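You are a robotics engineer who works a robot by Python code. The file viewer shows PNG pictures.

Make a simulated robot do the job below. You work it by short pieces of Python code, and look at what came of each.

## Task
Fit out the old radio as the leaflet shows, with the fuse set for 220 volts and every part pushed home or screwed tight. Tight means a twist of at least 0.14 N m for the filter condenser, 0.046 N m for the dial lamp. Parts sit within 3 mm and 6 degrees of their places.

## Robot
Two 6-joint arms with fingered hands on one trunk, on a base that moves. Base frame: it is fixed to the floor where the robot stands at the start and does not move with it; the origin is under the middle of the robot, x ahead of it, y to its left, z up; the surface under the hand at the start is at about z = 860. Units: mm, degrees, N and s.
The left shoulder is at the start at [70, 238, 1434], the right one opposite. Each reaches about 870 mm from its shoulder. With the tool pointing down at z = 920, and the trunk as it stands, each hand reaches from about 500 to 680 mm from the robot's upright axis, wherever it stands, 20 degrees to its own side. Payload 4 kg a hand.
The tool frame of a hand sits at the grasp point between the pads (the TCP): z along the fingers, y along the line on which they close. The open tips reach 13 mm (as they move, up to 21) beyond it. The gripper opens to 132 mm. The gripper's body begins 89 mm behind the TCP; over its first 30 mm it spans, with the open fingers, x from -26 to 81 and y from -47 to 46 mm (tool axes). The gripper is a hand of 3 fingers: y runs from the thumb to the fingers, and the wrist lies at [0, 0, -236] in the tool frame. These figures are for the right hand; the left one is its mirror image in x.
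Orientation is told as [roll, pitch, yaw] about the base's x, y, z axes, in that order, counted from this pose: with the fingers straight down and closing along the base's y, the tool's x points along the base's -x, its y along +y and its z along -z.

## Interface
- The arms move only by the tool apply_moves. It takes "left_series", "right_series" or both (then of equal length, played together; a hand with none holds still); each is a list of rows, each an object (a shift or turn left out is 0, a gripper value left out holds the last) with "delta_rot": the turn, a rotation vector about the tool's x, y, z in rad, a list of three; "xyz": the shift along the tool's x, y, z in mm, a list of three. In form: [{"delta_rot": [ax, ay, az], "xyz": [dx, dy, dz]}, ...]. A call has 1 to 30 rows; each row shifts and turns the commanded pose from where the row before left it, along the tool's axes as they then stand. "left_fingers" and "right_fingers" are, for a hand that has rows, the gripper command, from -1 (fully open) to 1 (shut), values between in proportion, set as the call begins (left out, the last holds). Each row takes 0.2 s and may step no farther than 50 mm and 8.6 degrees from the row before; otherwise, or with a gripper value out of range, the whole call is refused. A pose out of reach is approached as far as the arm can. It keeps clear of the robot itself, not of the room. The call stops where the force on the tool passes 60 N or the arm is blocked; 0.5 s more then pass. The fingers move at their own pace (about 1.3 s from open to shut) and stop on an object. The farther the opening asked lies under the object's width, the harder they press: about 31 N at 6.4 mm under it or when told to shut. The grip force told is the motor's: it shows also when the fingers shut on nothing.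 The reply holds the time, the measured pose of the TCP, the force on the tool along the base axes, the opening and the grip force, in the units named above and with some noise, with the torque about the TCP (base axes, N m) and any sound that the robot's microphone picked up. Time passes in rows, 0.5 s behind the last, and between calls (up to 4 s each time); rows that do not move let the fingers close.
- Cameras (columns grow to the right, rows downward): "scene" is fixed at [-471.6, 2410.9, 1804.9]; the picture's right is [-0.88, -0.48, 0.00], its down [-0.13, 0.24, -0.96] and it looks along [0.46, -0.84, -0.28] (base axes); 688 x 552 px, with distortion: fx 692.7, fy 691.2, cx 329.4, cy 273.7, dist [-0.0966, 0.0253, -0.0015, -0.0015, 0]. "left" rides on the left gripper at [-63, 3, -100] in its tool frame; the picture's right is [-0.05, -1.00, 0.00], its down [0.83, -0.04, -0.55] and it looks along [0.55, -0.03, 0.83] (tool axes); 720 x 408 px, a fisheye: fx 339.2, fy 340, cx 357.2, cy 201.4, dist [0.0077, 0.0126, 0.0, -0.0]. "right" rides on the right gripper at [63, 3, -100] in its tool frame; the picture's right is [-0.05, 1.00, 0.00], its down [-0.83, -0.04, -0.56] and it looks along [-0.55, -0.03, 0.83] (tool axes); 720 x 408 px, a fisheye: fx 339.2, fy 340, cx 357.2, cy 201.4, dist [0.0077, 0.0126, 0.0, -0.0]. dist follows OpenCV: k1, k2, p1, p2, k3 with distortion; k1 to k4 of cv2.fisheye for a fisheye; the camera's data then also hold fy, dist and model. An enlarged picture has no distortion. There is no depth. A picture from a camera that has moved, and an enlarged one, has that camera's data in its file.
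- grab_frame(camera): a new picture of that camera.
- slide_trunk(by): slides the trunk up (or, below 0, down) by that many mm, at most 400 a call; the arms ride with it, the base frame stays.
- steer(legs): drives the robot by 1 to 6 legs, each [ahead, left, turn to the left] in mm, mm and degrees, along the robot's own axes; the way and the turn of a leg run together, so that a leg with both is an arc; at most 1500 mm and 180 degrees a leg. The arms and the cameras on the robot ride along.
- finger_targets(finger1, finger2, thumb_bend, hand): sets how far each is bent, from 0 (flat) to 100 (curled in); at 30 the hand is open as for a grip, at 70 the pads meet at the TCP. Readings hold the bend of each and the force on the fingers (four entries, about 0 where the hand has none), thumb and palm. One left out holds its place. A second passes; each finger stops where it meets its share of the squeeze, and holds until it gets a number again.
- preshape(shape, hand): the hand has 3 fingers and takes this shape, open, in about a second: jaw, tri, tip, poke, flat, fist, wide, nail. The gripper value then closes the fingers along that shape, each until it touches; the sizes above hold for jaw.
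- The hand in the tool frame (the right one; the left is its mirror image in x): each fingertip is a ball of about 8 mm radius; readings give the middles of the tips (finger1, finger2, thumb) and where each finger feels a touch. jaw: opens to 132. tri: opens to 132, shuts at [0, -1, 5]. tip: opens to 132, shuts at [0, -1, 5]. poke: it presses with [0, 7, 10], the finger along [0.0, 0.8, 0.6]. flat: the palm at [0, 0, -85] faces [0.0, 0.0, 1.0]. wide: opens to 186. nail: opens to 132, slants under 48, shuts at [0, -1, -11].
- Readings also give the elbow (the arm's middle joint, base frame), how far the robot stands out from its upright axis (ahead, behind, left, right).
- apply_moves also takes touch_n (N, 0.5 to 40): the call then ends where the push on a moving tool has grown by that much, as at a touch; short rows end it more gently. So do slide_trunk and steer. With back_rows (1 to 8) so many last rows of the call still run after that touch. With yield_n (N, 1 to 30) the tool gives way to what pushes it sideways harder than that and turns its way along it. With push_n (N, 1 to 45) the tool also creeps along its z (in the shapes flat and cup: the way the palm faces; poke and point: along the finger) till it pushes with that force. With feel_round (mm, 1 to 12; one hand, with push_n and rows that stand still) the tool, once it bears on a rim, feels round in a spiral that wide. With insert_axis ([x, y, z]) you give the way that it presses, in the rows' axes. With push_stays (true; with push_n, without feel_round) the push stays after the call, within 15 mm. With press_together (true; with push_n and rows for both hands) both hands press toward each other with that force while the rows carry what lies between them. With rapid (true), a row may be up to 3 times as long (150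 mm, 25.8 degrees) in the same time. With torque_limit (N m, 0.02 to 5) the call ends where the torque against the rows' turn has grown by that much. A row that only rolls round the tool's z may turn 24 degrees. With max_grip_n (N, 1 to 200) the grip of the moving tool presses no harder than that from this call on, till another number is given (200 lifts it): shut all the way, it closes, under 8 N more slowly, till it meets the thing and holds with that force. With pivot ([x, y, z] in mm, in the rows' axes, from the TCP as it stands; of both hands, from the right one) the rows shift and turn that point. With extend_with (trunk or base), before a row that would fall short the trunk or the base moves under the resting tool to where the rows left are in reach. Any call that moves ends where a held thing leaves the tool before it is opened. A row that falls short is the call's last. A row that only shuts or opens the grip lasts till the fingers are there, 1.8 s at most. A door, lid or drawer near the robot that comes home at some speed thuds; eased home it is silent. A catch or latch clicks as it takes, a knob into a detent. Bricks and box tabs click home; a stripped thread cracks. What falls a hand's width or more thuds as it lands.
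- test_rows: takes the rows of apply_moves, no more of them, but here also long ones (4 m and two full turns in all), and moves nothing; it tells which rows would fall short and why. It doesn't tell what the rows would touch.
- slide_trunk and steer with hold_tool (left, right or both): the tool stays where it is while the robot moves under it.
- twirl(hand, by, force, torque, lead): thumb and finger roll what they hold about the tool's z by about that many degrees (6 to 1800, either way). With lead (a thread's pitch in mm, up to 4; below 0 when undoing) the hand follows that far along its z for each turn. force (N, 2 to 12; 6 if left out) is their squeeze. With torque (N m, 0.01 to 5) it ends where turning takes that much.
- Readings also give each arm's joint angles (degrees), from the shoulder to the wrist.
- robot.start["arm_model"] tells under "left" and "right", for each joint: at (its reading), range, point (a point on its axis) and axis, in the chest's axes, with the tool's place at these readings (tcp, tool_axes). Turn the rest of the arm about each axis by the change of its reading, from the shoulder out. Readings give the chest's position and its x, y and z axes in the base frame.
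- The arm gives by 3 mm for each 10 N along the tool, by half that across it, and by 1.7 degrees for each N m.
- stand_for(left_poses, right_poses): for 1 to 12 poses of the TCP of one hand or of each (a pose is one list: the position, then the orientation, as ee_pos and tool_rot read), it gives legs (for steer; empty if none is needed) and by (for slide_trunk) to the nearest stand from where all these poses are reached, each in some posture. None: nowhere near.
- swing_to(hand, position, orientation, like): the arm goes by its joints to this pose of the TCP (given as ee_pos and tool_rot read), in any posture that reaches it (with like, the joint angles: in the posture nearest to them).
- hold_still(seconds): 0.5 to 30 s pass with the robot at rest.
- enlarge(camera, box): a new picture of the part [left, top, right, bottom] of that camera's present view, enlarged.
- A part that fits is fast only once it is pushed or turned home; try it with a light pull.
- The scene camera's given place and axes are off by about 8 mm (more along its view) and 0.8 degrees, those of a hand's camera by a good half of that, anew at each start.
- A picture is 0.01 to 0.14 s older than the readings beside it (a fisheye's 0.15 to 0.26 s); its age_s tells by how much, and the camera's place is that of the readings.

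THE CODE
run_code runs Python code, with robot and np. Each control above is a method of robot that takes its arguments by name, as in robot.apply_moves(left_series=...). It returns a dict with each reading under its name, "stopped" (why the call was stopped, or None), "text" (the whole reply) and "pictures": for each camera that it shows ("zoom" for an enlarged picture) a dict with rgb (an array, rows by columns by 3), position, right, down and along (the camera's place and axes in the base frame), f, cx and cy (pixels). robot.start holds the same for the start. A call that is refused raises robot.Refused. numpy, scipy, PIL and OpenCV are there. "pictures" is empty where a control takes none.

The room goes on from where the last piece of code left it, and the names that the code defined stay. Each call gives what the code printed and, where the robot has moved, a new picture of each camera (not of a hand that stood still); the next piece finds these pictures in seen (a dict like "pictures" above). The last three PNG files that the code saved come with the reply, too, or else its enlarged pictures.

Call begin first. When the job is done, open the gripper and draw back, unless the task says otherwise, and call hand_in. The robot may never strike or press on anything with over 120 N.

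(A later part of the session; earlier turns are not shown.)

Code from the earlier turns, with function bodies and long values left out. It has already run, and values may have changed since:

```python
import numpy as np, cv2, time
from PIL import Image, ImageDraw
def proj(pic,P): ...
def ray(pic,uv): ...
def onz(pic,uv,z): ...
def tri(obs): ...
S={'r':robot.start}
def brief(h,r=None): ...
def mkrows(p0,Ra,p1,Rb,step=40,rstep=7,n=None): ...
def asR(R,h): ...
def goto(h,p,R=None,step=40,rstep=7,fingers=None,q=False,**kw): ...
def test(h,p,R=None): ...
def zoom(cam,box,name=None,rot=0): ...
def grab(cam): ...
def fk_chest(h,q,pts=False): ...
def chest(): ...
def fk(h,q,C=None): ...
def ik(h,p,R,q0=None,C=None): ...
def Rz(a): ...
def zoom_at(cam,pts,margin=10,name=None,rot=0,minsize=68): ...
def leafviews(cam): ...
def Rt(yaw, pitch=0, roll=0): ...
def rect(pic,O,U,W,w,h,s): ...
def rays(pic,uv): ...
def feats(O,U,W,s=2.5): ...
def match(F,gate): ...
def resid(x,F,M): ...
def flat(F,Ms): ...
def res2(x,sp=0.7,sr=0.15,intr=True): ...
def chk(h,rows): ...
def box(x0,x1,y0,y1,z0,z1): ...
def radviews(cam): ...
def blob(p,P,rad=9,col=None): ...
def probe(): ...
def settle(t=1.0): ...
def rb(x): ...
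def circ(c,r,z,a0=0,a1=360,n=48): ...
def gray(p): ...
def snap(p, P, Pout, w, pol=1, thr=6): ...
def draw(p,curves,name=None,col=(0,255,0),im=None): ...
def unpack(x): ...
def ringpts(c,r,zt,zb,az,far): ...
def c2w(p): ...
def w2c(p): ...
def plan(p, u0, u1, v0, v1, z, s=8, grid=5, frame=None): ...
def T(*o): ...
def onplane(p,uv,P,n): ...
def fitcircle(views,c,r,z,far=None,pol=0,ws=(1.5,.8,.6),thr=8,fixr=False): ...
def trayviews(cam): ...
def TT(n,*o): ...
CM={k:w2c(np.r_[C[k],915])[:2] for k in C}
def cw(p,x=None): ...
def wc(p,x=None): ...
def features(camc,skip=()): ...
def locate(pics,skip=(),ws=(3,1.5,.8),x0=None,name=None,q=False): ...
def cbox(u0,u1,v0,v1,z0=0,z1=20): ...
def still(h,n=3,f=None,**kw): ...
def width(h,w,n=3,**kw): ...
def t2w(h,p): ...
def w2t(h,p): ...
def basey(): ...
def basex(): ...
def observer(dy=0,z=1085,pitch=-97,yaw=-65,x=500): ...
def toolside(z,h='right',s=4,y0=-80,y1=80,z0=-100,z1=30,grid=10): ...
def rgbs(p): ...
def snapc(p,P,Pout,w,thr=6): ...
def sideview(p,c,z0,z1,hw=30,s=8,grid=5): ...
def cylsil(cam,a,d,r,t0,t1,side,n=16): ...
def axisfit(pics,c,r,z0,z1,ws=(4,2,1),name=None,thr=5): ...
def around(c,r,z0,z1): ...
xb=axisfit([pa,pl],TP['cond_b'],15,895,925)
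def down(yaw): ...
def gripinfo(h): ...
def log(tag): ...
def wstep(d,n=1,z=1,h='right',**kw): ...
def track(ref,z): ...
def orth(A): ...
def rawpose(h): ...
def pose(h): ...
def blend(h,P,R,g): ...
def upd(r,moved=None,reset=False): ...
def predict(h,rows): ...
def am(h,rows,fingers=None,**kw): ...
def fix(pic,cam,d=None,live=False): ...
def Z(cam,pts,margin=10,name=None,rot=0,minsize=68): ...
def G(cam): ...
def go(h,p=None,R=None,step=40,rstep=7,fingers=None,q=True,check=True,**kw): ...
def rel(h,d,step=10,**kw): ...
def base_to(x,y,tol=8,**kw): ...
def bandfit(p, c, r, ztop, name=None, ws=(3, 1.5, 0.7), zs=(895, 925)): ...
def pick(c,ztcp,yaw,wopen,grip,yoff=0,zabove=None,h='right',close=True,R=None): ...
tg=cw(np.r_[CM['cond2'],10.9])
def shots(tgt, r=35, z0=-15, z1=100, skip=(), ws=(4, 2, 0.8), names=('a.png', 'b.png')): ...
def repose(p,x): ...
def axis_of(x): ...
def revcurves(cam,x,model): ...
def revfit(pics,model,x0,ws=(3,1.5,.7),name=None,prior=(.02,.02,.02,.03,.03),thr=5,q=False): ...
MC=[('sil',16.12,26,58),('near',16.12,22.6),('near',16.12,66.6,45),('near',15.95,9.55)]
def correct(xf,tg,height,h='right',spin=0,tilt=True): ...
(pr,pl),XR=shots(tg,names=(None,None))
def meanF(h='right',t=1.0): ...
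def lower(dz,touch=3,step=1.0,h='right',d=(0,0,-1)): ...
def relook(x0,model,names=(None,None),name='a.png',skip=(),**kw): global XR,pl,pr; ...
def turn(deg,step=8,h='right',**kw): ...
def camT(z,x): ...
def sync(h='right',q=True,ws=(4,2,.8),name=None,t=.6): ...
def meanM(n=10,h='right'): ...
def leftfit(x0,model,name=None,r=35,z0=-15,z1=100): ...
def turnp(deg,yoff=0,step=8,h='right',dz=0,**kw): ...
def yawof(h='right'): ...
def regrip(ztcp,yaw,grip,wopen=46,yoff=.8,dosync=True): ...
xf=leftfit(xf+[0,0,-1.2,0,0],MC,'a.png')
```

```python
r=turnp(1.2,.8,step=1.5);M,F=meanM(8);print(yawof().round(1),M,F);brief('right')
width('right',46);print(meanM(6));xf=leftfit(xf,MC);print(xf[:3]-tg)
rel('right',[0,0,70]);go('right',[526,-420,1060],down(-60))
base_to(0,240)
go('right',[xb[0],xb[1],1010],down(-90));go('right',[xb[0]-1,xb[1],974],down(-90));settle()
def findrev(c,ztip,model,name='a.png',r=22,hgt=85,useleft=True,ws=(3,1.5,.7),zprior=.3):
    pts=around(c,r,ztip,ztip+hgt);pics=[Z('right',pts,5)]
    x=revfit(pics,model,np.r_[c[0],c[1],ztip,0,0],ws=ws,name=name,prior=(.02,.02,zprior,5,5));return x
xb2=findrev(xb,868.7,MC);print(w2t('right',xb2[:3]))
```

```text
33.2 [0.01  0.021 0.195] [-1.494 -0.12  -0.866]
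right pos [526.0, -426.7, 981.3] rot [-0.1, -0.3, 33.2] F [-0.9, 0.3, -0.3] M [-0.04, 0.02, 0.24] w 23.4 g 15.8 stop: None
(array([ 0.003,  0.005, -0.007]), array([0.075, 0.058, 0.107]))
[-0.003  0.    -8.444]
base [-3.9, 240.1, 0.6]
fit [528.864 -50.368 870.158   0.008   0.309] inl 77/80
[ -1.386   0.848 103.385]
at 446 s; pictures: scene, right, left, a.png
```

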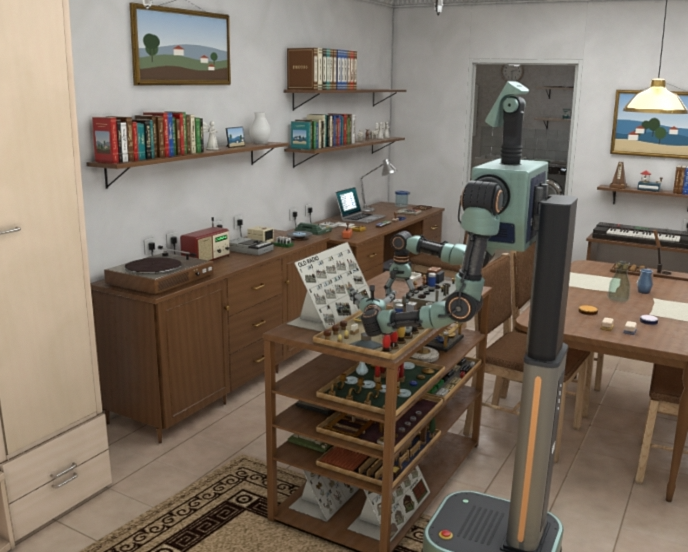

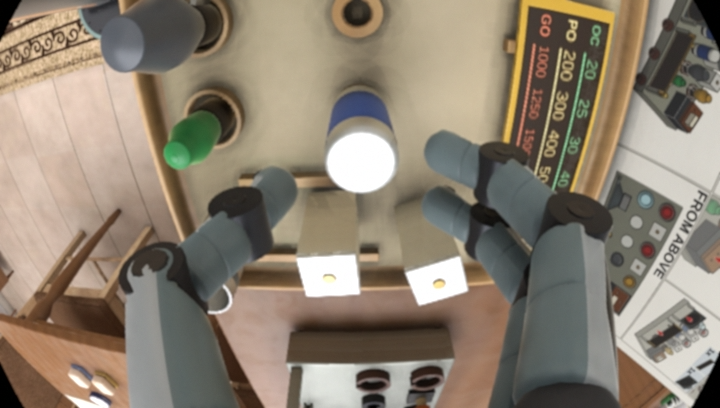

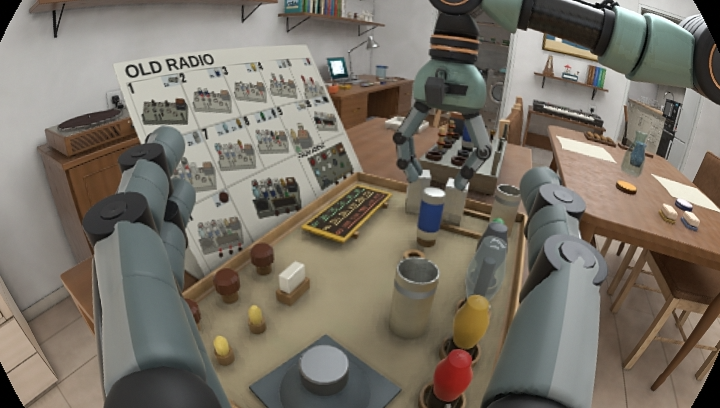

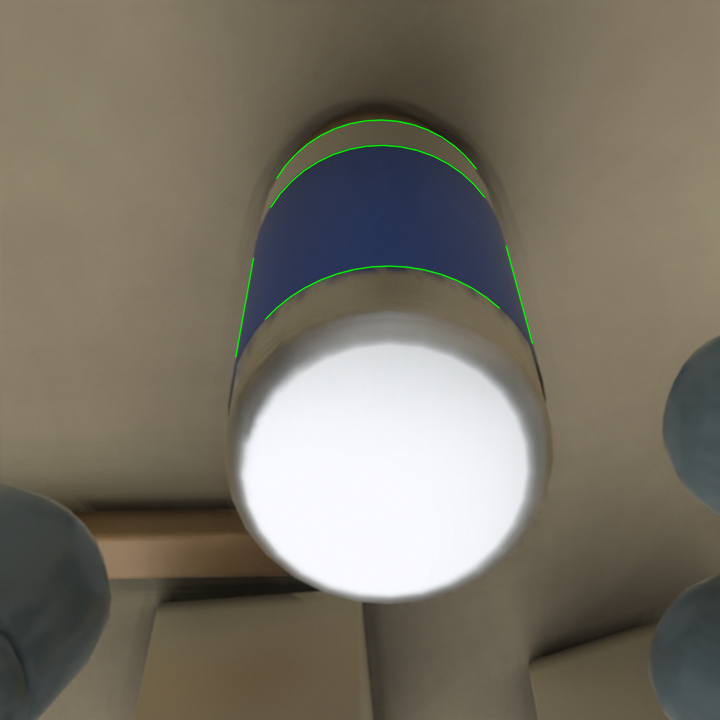

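```python
pick(xb2,xb2[2]+75.5,-90,None,18,0.9)
rel('right',[0,0,20],step=3);rel('right',[0,0,100],step=15)
base_to(0,-90)
tg=cw(np.r_[CM['cond1'],10.9])
go('right',[tg[0],tg[1],1040],down(-50));go('right',[tg[0],tg[1],1004],down(-50),step=10);settle()
SKIP={'cond2'}
xf=relook(np.r_[t2w('right',[0,1,75.5]),0,0],MC,skip=SKIP)
```

```text
right pos [528.5, -51.3, 947.8] rot [-0.1, 0.0, -90.1] F [-0.8, -0.4, 0.2] M [-0.01, 0.02, 0.0] w 23.1 g 18.5 stop: None
   >> right joints allow a turn about the tool's z of: [170.0, -170.0]
w 23.1 g 18.5 ff [8.1, 8.8, 0.0, 0.0, 16.7, 0.1] tips [[12.4, 20.9, 5.0], [-11.8, 18.0, 6.5], [-0.2, -19.6, 4.2]]
base [-0.2, -84.8, -0.1]
chassis offset [-0.29  -1.181  1.364 -0.137  0.09  -0.01 ] inliers 248/284 {'red1': 42, 'red2': 36, 'green': 25, 'cond1': 30, 'p2': 29, 'p3': 46, 'h110': 10, 'hC': 9, 'h130': 8, 'p4': 13}
chassis offset [-0.333  0.792  1.367  0.052 -0.048 -0.113] inliers 614/677 {'red1': 24, 'red2': 26, 'green': 125, 'blue': 67, 'cond1': 99, 'lamp1': 20, 'p1': 46, 'p2': 31, 'p3': 36, 'h110': 32, 'hC': 31, 'h220': 32, 'h130': 31, 'p4': 14}
fit [ 526.807 -368.309  936.237    1.586    0.504] inl 69/102
tip-target [-1.42   2.613 21.237] tilt [1.586 0.504] tip in tool [ 2.056 -0.408 66.673]
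at 464 s; pictures: scene, right, left, a.png
```

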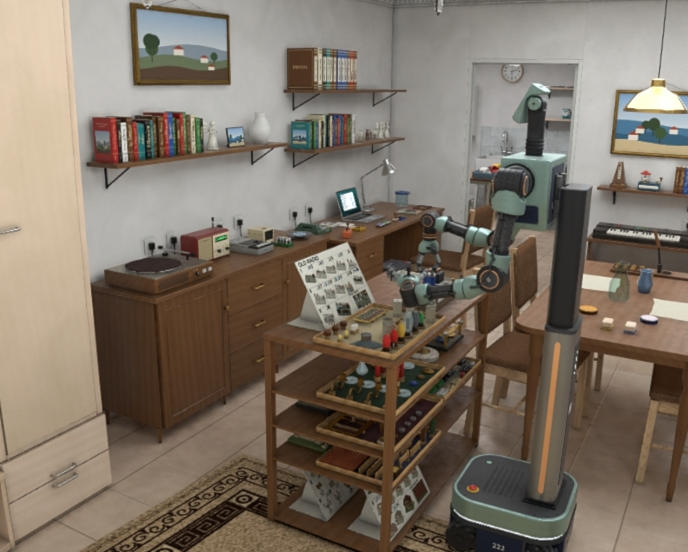

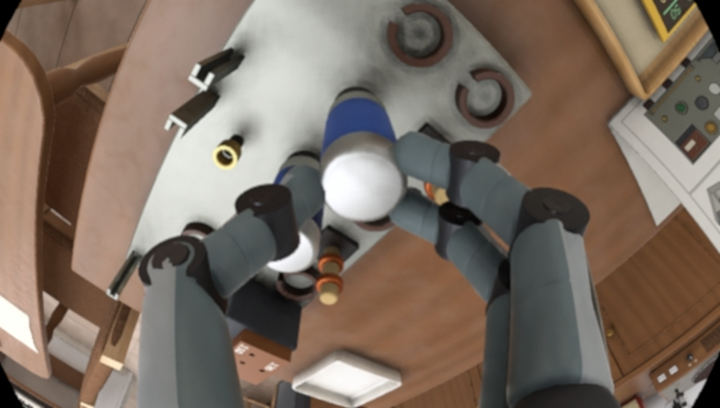

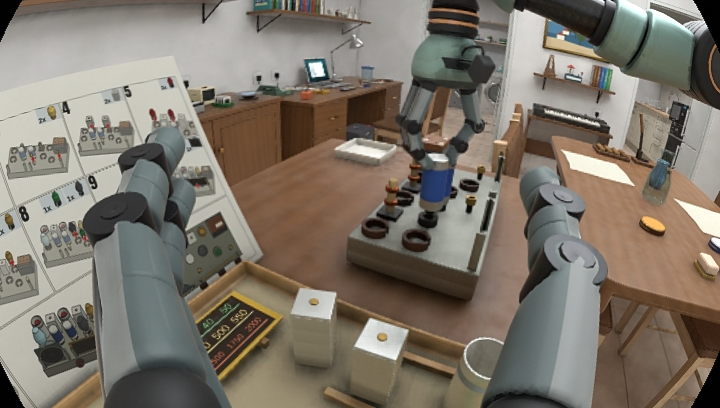

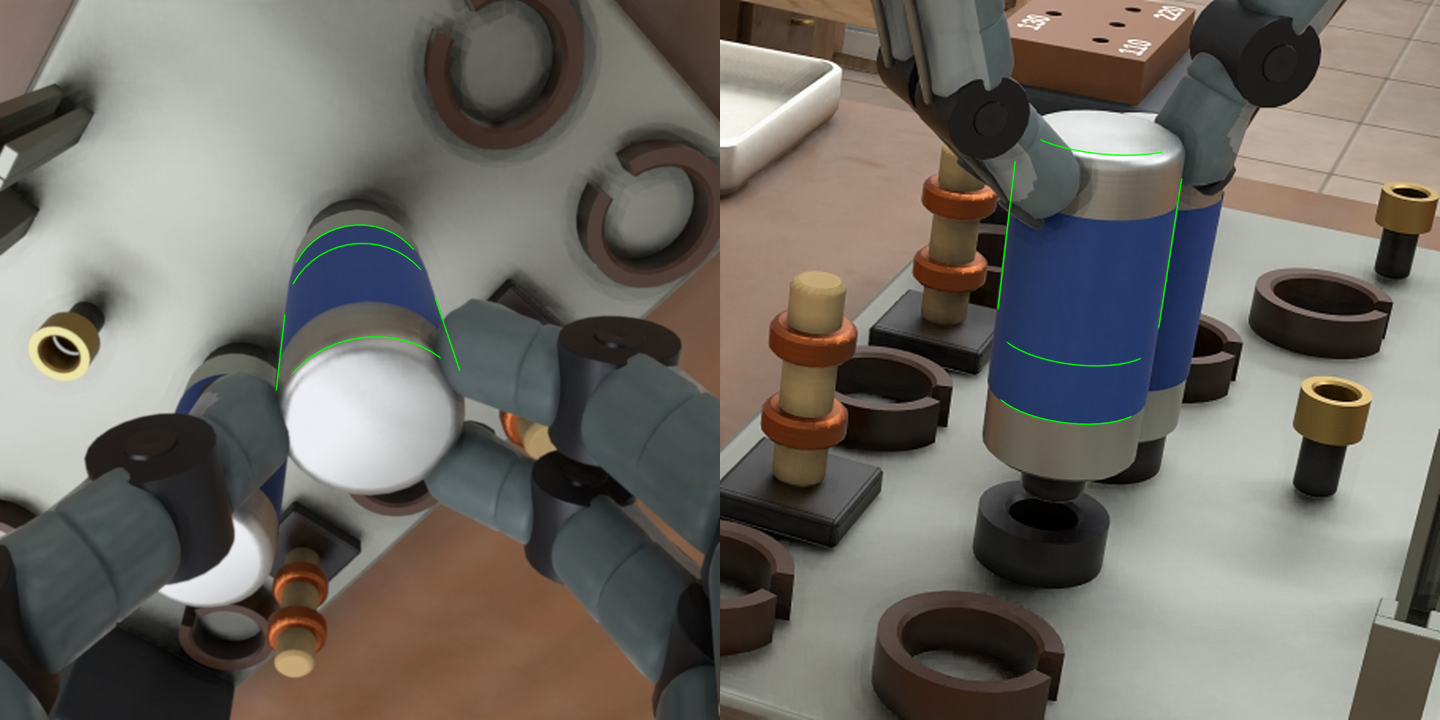

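```python
xf=revfit([pr,pl],MC,np.r_[xf[:2],xf[2]-13,0,0],name='a.png');print(xf[:3]-tg,w2t('right',cw(wc(xf[:3]),XR)))
```

```text
fit [ 526.93  -368.644  923.277    0.932    0.757] inl 125/150
[-1.298  2.278  8.277] [ 1.726 -0.595 79.632]
at 464 s; pictures: a.png
```

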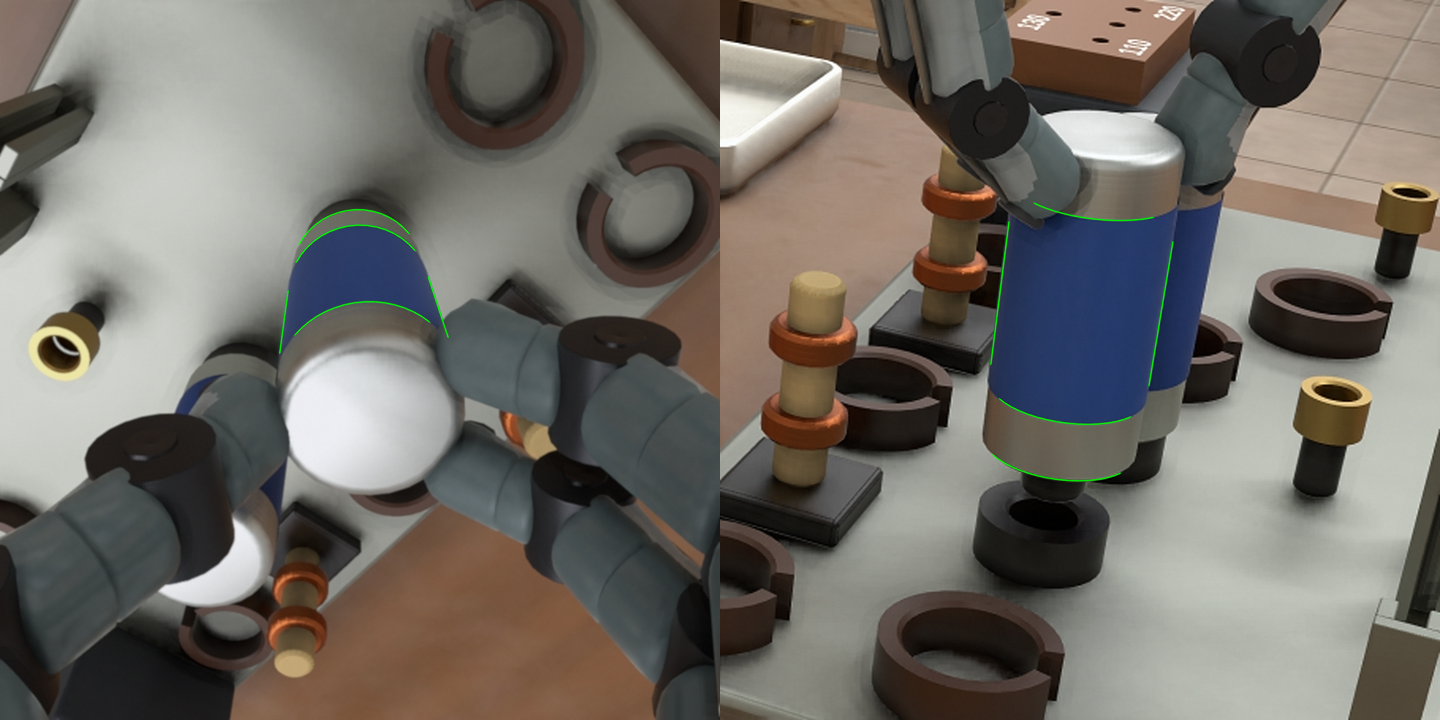

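```python
x1=correct(xf,tg,2.5);xf=relook(x1,MC,skip=SKIP,name=None)
x1=correct(xf,tg,xf[2]-tg[2],tilt=False)
r=lower(7,3);r=still('right',5,push_n=3);print(meanF())
xf=relook(np.r_[tg+[0,0,-2.4],0,0],MC,skip=SKIP)
```

```text
chassis offset [-0.366 -1.141  0.651 -0.095  0.025  0.055] inliers 269/304 {'red1': 61, 'red2': 37, 'green': 24, 'cond1': 36, 'p2': 24, 'p3': 47, 'h110': 9, 'hC': 8, 'h130': 9, 'p4': 14}
chassis offset [-0.481  0.667  1.493  0.044 -0.074 -0.138] inliers 607/674 {'red1': 25, 'red2': 26, 'green': 122, 'blue': 66, 'cond1': 94, 'lamp1': 20, 'p1': 45, 'p2': 34, 'p3': 35, 'h110': 32, 'hC': 31, 'h220': 32, 'h130': 31, 'p4': 14}
fit [ 528.609 -370.726  918.094   -0.063    0.028] inl 121/149
tip-target [0.382 0.196 3.094] tilt [-0.063  0.028] tip in tool [ 1.752 -0.613 79.58 ]
moved [-0.055  1.319 -6.228] F [-1.1, -0.2, -1.0] stop stopped in row 7 (right hand): the force on the tool changed by as much as was asked; the commanded pose now lies on the row's line, as far along as the tool got
right pos [527.7, -372.6, 991.9] rot [1.5, 0.0, -50.0] F [-1.1, -0.2, -1.0] M [-0.02, 0.02, 0.01] w 23.1 g 18.2 stop: stopped in row 7 (right hand): the force on the tool changed by as much as was asked; the commanded pose now lies on the row's line, as far along as the tool got
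   >> right joints allow a turn about the tool's z of: [210.0, -130.0] | stopped in row 7 (right hand): the force on the tool changed by as much as was asked; the commanded pose now lies on the row's line, as far along as the tool got
[-1.17 -0.42  2.83]
chassis offset [-0.543  0.432 -0.189 -0.029 -0.083  0.007] inliers 242/271 {'red1': 58, 'red2': 42, 'green': 24, 'p2': 24, 'p3': 46, 'cond1': 9, 'h110': 9, 'hC': 7, 'h130': 9, 'p4': 14}
chassis offset [ 0.454  0.416  0.748  0.    -0.055 -0.067] inliers 563/618 {'red1': 21, 'red2': 25, 'green': 121, 'blue': 60, 'cond1': 47, 'lamp1': 20, 'p1': 53, 'p2': 33, 'p3': 44, 'h110': 32, 'hC': 32, 'h220': 28, 'h130': 31, 'p4': 16}
fit [ 528.226 -371.028  912.583   -0.099    0.08 ] inl 130/149
tip-target [-0.002 -0.106 -2.417] tilt [-0.099  0.08 ] tip in tool [ 1.694 -0.782 79.343]
at 471 s; pictures: scene, right, a.png
```

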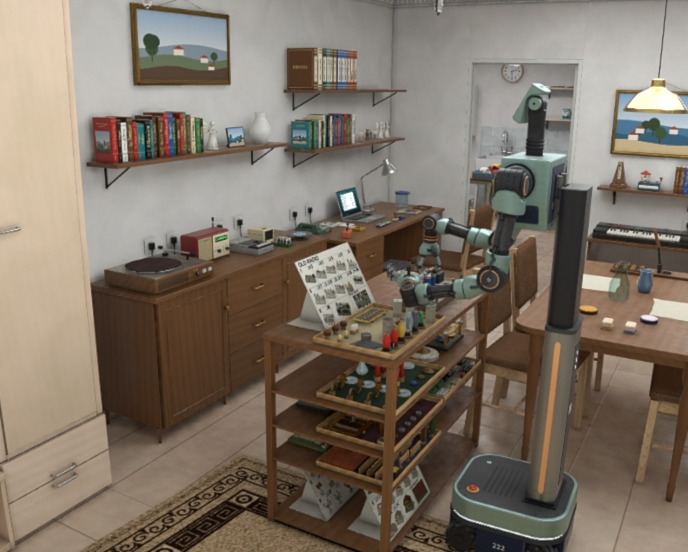

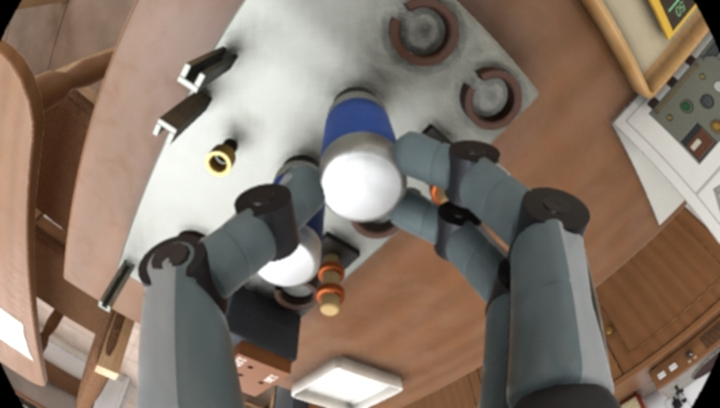

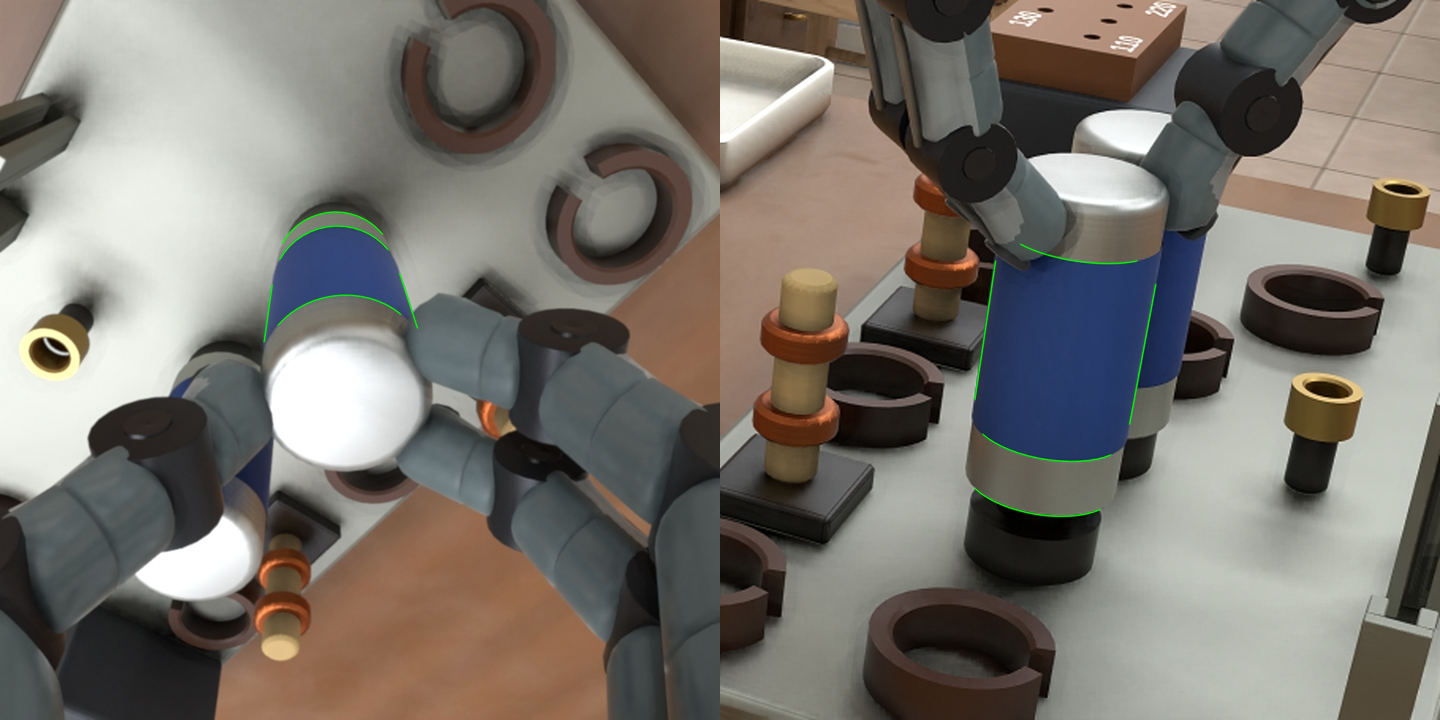

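```python
def spinrows(c,deg,step=8,dz=0,h='right'):
    # clockwise seen from above, about the upright through c
    P,R=pose(h);n=int(np.ceil(abs(deg)/step));rows=[];c=np.r_[c[0],c[1],0]
    for i in range(n):
        Q=Rz(-deg/n);P1=c+Q@(P-c)+[0,0,dz/n];R1=Q@R;rows+=mkrows(P,R,P1,R1,n=1);P,R=P1,R1
    return rows
def spin(c,deg,step=8,dz=0,h='right',**kw):
    rows=spinrows(c,deg,step,dz,h)
    for i in range(0,len(rows),30):
        r=am(h,rows[i:i+30],**kw)
        if r['stopped']: break
    return r
SKIP={'cond1','cond2'}
sync();r=spin(tg,78,6,push_n=3,torque_limit=.15);brief('right');settle(.5)
xf=leftfit(xf+[0,0,-.4,0,0],MC);print(xf[:3]-tg)
def regrip(ztcp,yaw,grip,wopen=44,yoff=.8,dosync=True):
    width('right',wopen,2)
    spin(tg,yawof()-yaw,step=8)
    R=down(yaw);p=np.r_[tg[:2],ztcp]-R@np.array([0,yoff,0])
    if dosync: sync()
    go('right',p,R)
    still('right',5,1.0,max_grip_n=grip)
if xf[2]-tg[2]<-2.65:
  for s_ in range(5):
    regrip(xf[2]+76,-44,14)
    r=spin(tg,85,8,push_n=2,torque_limit=0.15);settle(.5)
    xf=leftfit(xf+[0,0,-.47,0,0],MC,'a.png');print(r['right_force'],r['right_moment'],r['stopped'],xf[2]-tg[2],r['right_finger forces'])
    if r['stopped']: break
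```

```text
right pos [526.2, -370.7, 992.8] rot [1.2, 0.0, -128.3] F [0.4, -0.8, 4.0] M [-0.01, 0.0, 0.02] w 23.2 g 17.4 stop: None
   >> right joints allow a turn about the tool's z of: [130.0, -210.0]
[-0.011  0.003 -2.665]
[-1.7, 0.4, 1.1] [0.0, -0.01, 0.02] None -3.0849824379595248 [6.8, 6.4, 0.0, 0.0, 14.0, 0.0]
[2.3, 0.9, 1.2] [-0.01, 0.0, 0.03] None -3.6618020038151826 [5.3, 6.8, 0.0, 0.0, 10.6, 0.0]
[-0.4, -0.3, 1.6] [-0.03, -0.02, 0.03] None -4.092964739661284 [6.5, 7.1, 0.0, 0.1, 13.6, 0.0]
[-1.3, 1.5, 1.6] [0.0, -0.01, 0.02] None -4.467929771529953 [6.0, 6.7, 0.0, 0.0, 14.1, 0.0]
[-0.2, 1.2, 1.4] [-0.03, -0.01, 0.03] None -4.983602425890467 [7.0, 6.3, 0.1, 0.1, 14.5, 0.0]
at 527 s; pictures: scene, right, a.png
```

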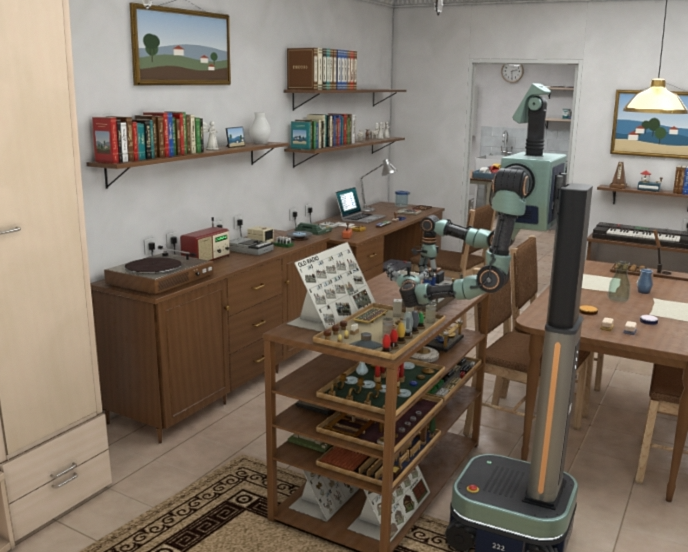

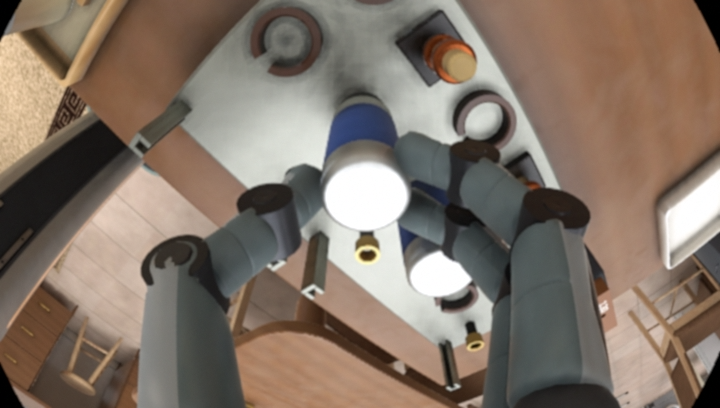

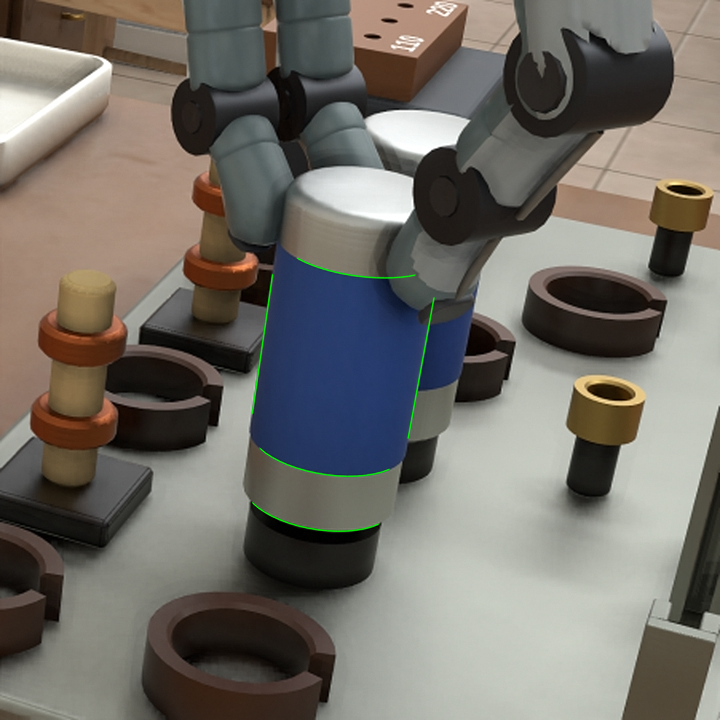

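```python
for s_ in range(12):
    slow=xf[2]-tg[2]<-7.6
    regrip(xf[2]+76,-44,18 if slow else 14)
    if slow: still('right',3)
    r=spin(tg,85,4 if slow else 8,push_n=2,torque_limit=0.09 if slow else .15);settle(.5)
    xf=leftfit(xf+[0,0,-.4,0,0],MC,'a.png');print(yawof().round(),r['right_force'],r['right_moment'],r['stopped'],(xf[2]-tg[2]).round(2),r['right_finger forces'])
    if r['stopped']: break
```

```text
-129.0 [4.2, -1.9, 0.9] [-0.02, -0.06, 0.06] None -5.59 [8.4, 7.5, 0.0, 0.1, 11.5, 0.0]
-129.0 [-0.7, -0.3, 1.2] [-0.01, -0.05, 0.02] None -5.9 [6.9, 6.5, 0.0, 0.1, 13.2, 0.0]
-129.0 [1.4, 0.7, 1.9] [-0.01, 0.0, 0.03] None -6.5 [7.2, 6.9, 0.0, 0.0, 13.1, 0.0]
-129.0 [-1.0, 1.9, 1.6] [0.01, 0.02, 0.05] None -6.84 [6.5, 6.1, 0.0, 0.1, 14.6, 0.0]
-129.0 [-1.3, 0.3, 1.8] [-0.02, 0.0, 0.01] None -7.31 [6.7, 6.6, 0.0, 0.2, 13.6, 0.0]
-129.0 [1.1, -2.4, 1.1] [-0.05, 0.01, 0.03] None -7.8 [7.3, 7.6, 0.0, 0.0, 11.6, 0.0]
-101.0 [0.2, -1.8, 0.4] [-0.03, -0.04, 0.02] stopped in row 16 (right hand): the torque grew by the amount asked; the commanded pose is now the measured one -8.15 [8.6, 9.7, 0.0, 0.0, 17.0, 0.1]
at 601 s; pictures: scene, right, a.png
```

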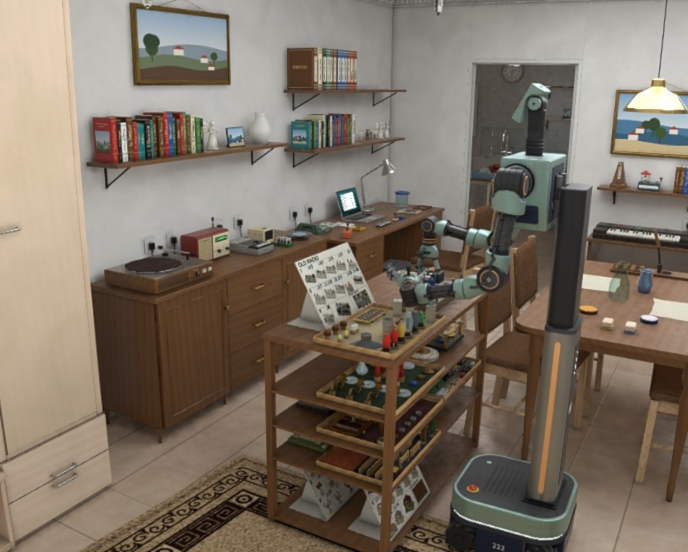

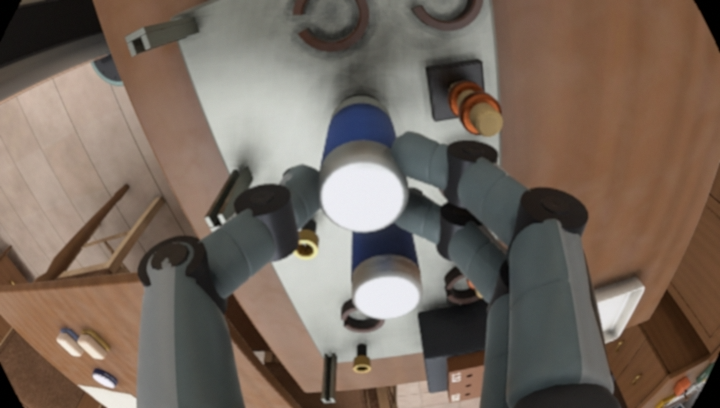

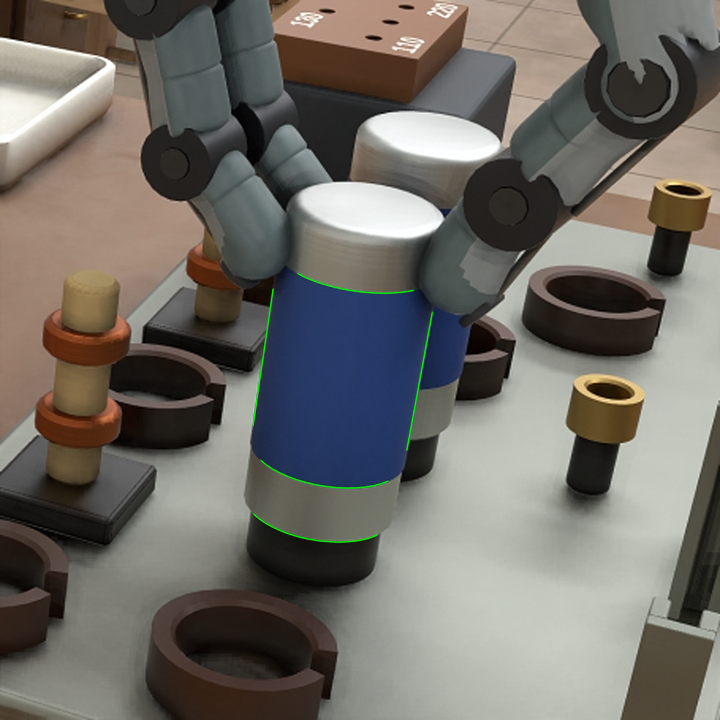

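```python
for k in range(16):
    r=spin(tg,1.5,1.5);M,F=meanM(6);print(yawof().round(1),M,F,S['r']['right_gripper_force'])
    if M[2]>0.19 or yawof()<-128: break
brief('right')
```

```text
-102.4 [-0.012 -0.08   0.117] [2.093 1.015 0.05 ] 18.6
-103.7 [ 0.01  -0.057  0.153] [ 2.593  1.162 -0.122] 18.0
-105.6 [ 0.01  -0.032  0.18 ] [2.173 1.352 0.093] 17.6
-107.0 [ 0.018 -0.048  0.178] [ 2.275  1.268 -0.005] 18.4
-108.1 [-0.008 -0.04   0.203] [2.045 1.203 0.038] 17.8
right pos [527.0, -371.5, 981.6] rot [-0.1, -0.2, -108.1] F [2.7, 1.2, -0.5] M [0.0, -0.07, 0.18] w 23.6 g 17.8 stop: None
at 619 s; pictures: scene, right
```

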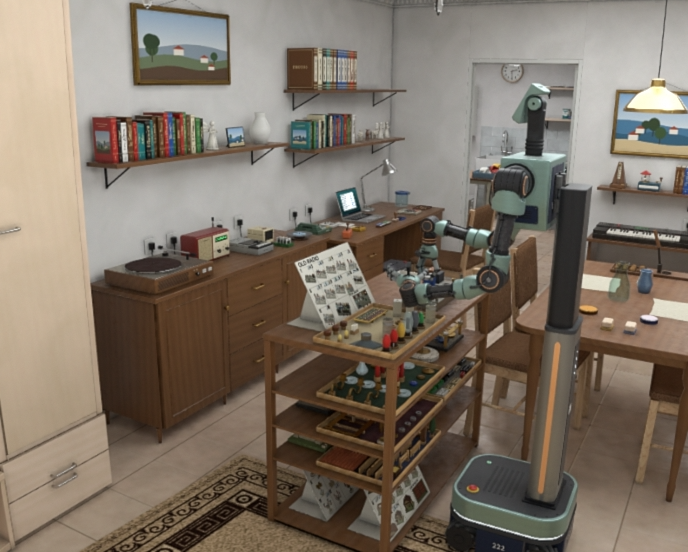

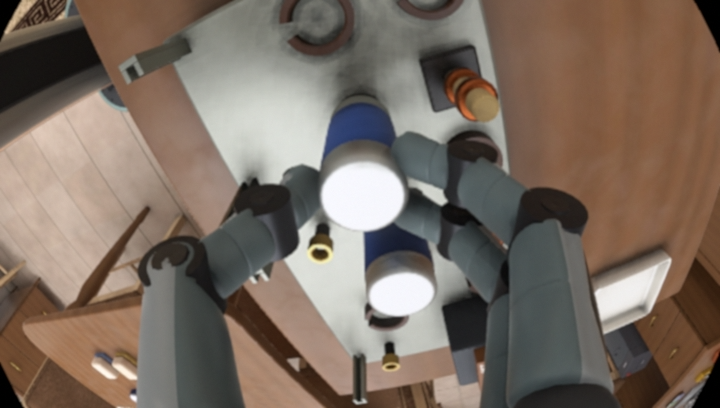

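```python
width('right',44);rel('right',[0,0,60]);sync();P=pose('right')[0]
for kw in (dict(touch_n=4),{},dict(touch_n=4),{}):
    P=pose('right')[0];d=np.array([0,0,-25 if kw else 25])
    go('right',P+d,step=5,**kw);raw=rawpose('right')[0];sync();print(kw,'error',pose('right')[0]-P-d,'raw',raw-P-d)
def trunk_to(dz):
    cur=60-S['r']['trunk travel left (down, up)'][1]
    if abs(dz-cur)>3:
        r=upd(robot.slide_trunk(by=float(dz-cur)),reset=True);r=upd(robot.hold_still(seconds=.7),reset=True)
go('right',[530,-380,1070],down(-90))
base_to(0,500);trunk_to(-30)
go('right',[620,205,985],down(-90));settle()
pl=Z('left',box(615,655,190,265,860,905),3,'a.png');pr=Z('right',box(615,655,190,265,860,905),3,'b.png')
```

```text
{'touch_n': 4} error [0.056 0.776 0.162] raw [0.205 1.037 0.182]
{} error [-0.19  -0.444 -0.658] raw [-0.352  0.161 -0.88 ]
{'touch_n': 4} error [ 0.295  0.176 -0.316] raw [-0.861  1.405  1.178]
{} error [-0.152 -0.422  0.759] raw [-1.256 -0.871  0.294]
base [-4.2, 493.0, 0.7]
at 643 s; pictures: scene, right, left, a.png, b.png
```

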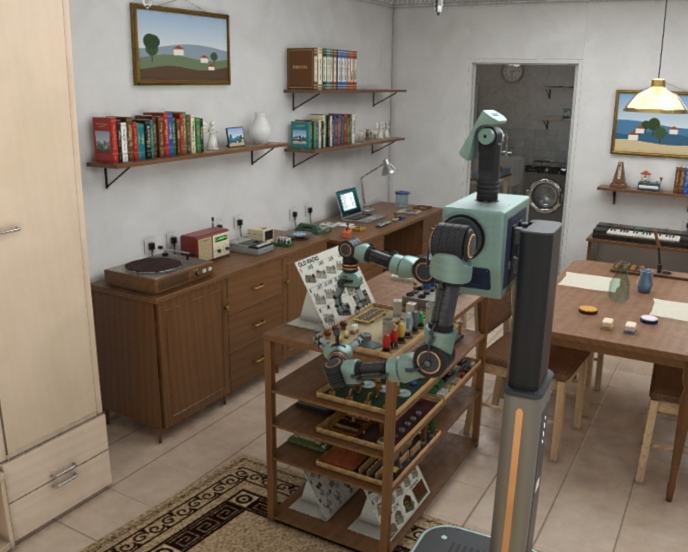

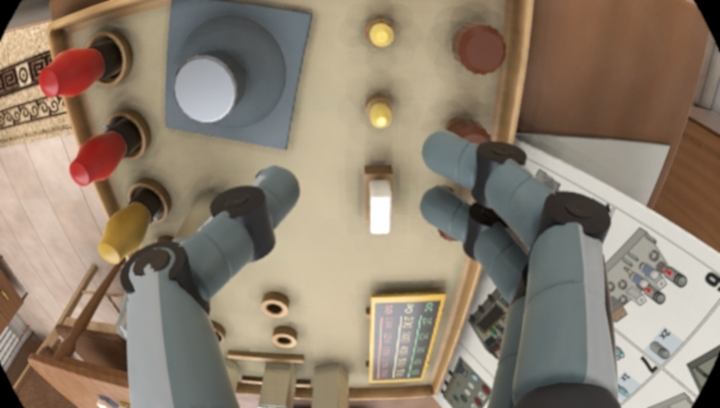

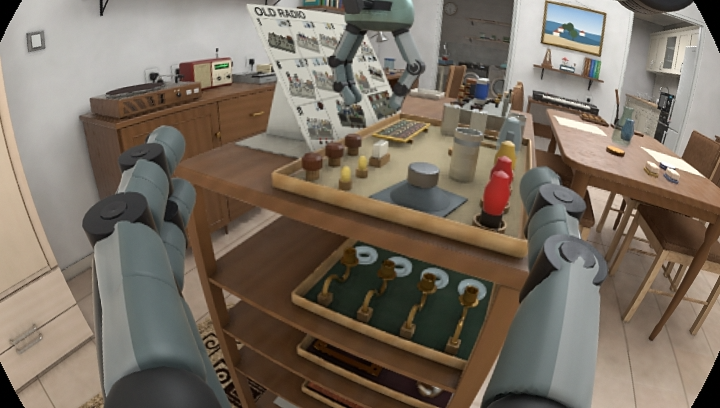

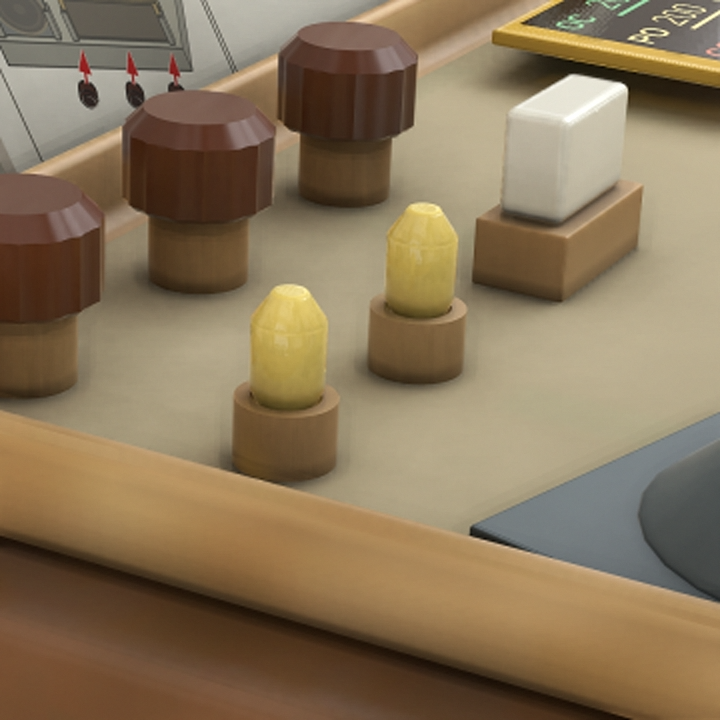

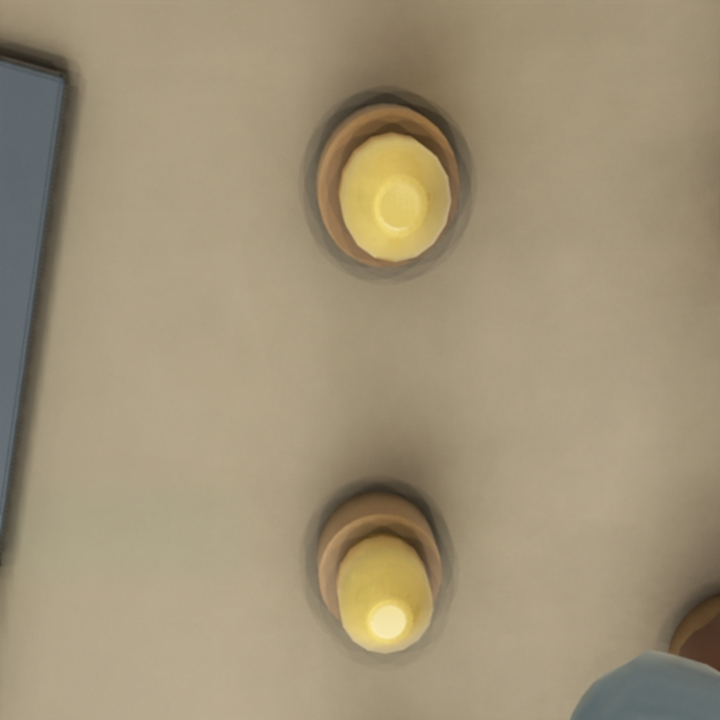

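```python
la=TT('lamp_a',(pl,(290,289)),(pr,(401,207)));lb=TT('lamp_b',(pl,(424,207)),(pr,(389,621)))
TL=pl
Image.fromarray(np.hstack([sideview(pl,la,858,908,15,14,2),sideview(pl,lb,858,908,15,14,2)])).save('a.png')
```

```text
lamp_a [639.485 248.953 897.748] [0.2, 0.2]
lamp_b [637.263 200.106 897.988] [0.4, 0.4]
at 643 s; pictures: a.png
```

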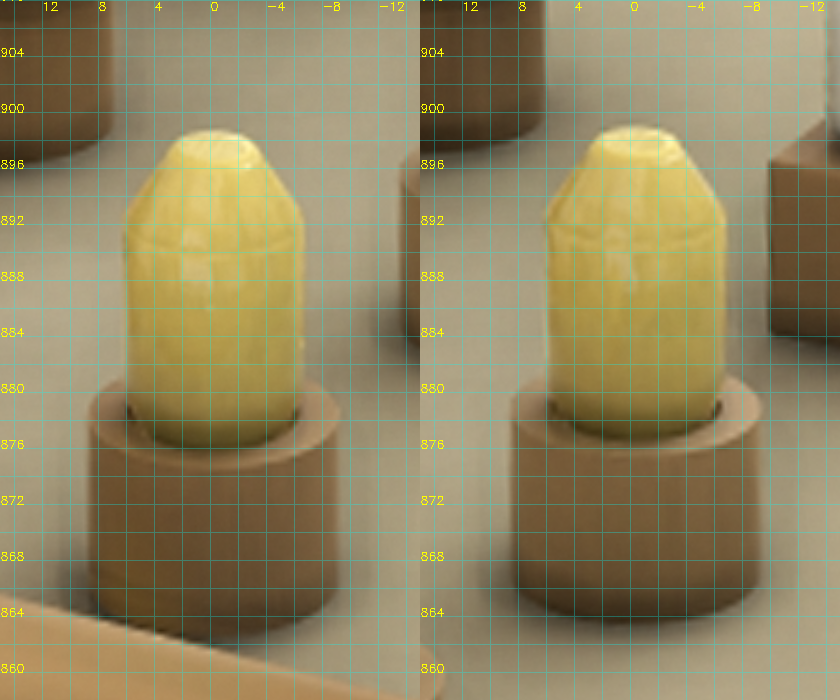

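```python
ML=[('sil',6.3,13.5,22.5),('cone',6.2,24.6,3.3,29.3),('far',2.75,29.9,70)]
width('right',26)
go('right',[lb[0],lb[1]+2.5,960],down(-180));go('right',[lb[0],lb[1]+2.5,915],down(-180),step=10);settle()
xl=findrev(lb,867.9,ML,r=9,hgt=32,zprior=3,name='a.png',ws=(2.5,1.2,.6));print(w2t('right',xl[:3]+[0,0,30]))
pick(xl,892.7,-180,None,6,2.5,close=False)
xl2=findrev(xl,867.9,ML,r=9,hgt=32,zprior=3,name='b.png',ws=(2.5,1.2,.6));print(w2t('right',xl2[:3]+[0,0,30]))
pl=Z('left',around(xl,25,865,920),0,'c.png')
```

```text
fit [637.927 198.582 867.907  -0.      0.   ] inl 52/70
[ 0.199  4.566 16.935]
fit [638.347 198.155 867.905   0.      0.   ] inl 65/71
[ 0.23   3.023 -5.313]
at 653 s; pictures: scene, right, a.png, b.png, c.png
```

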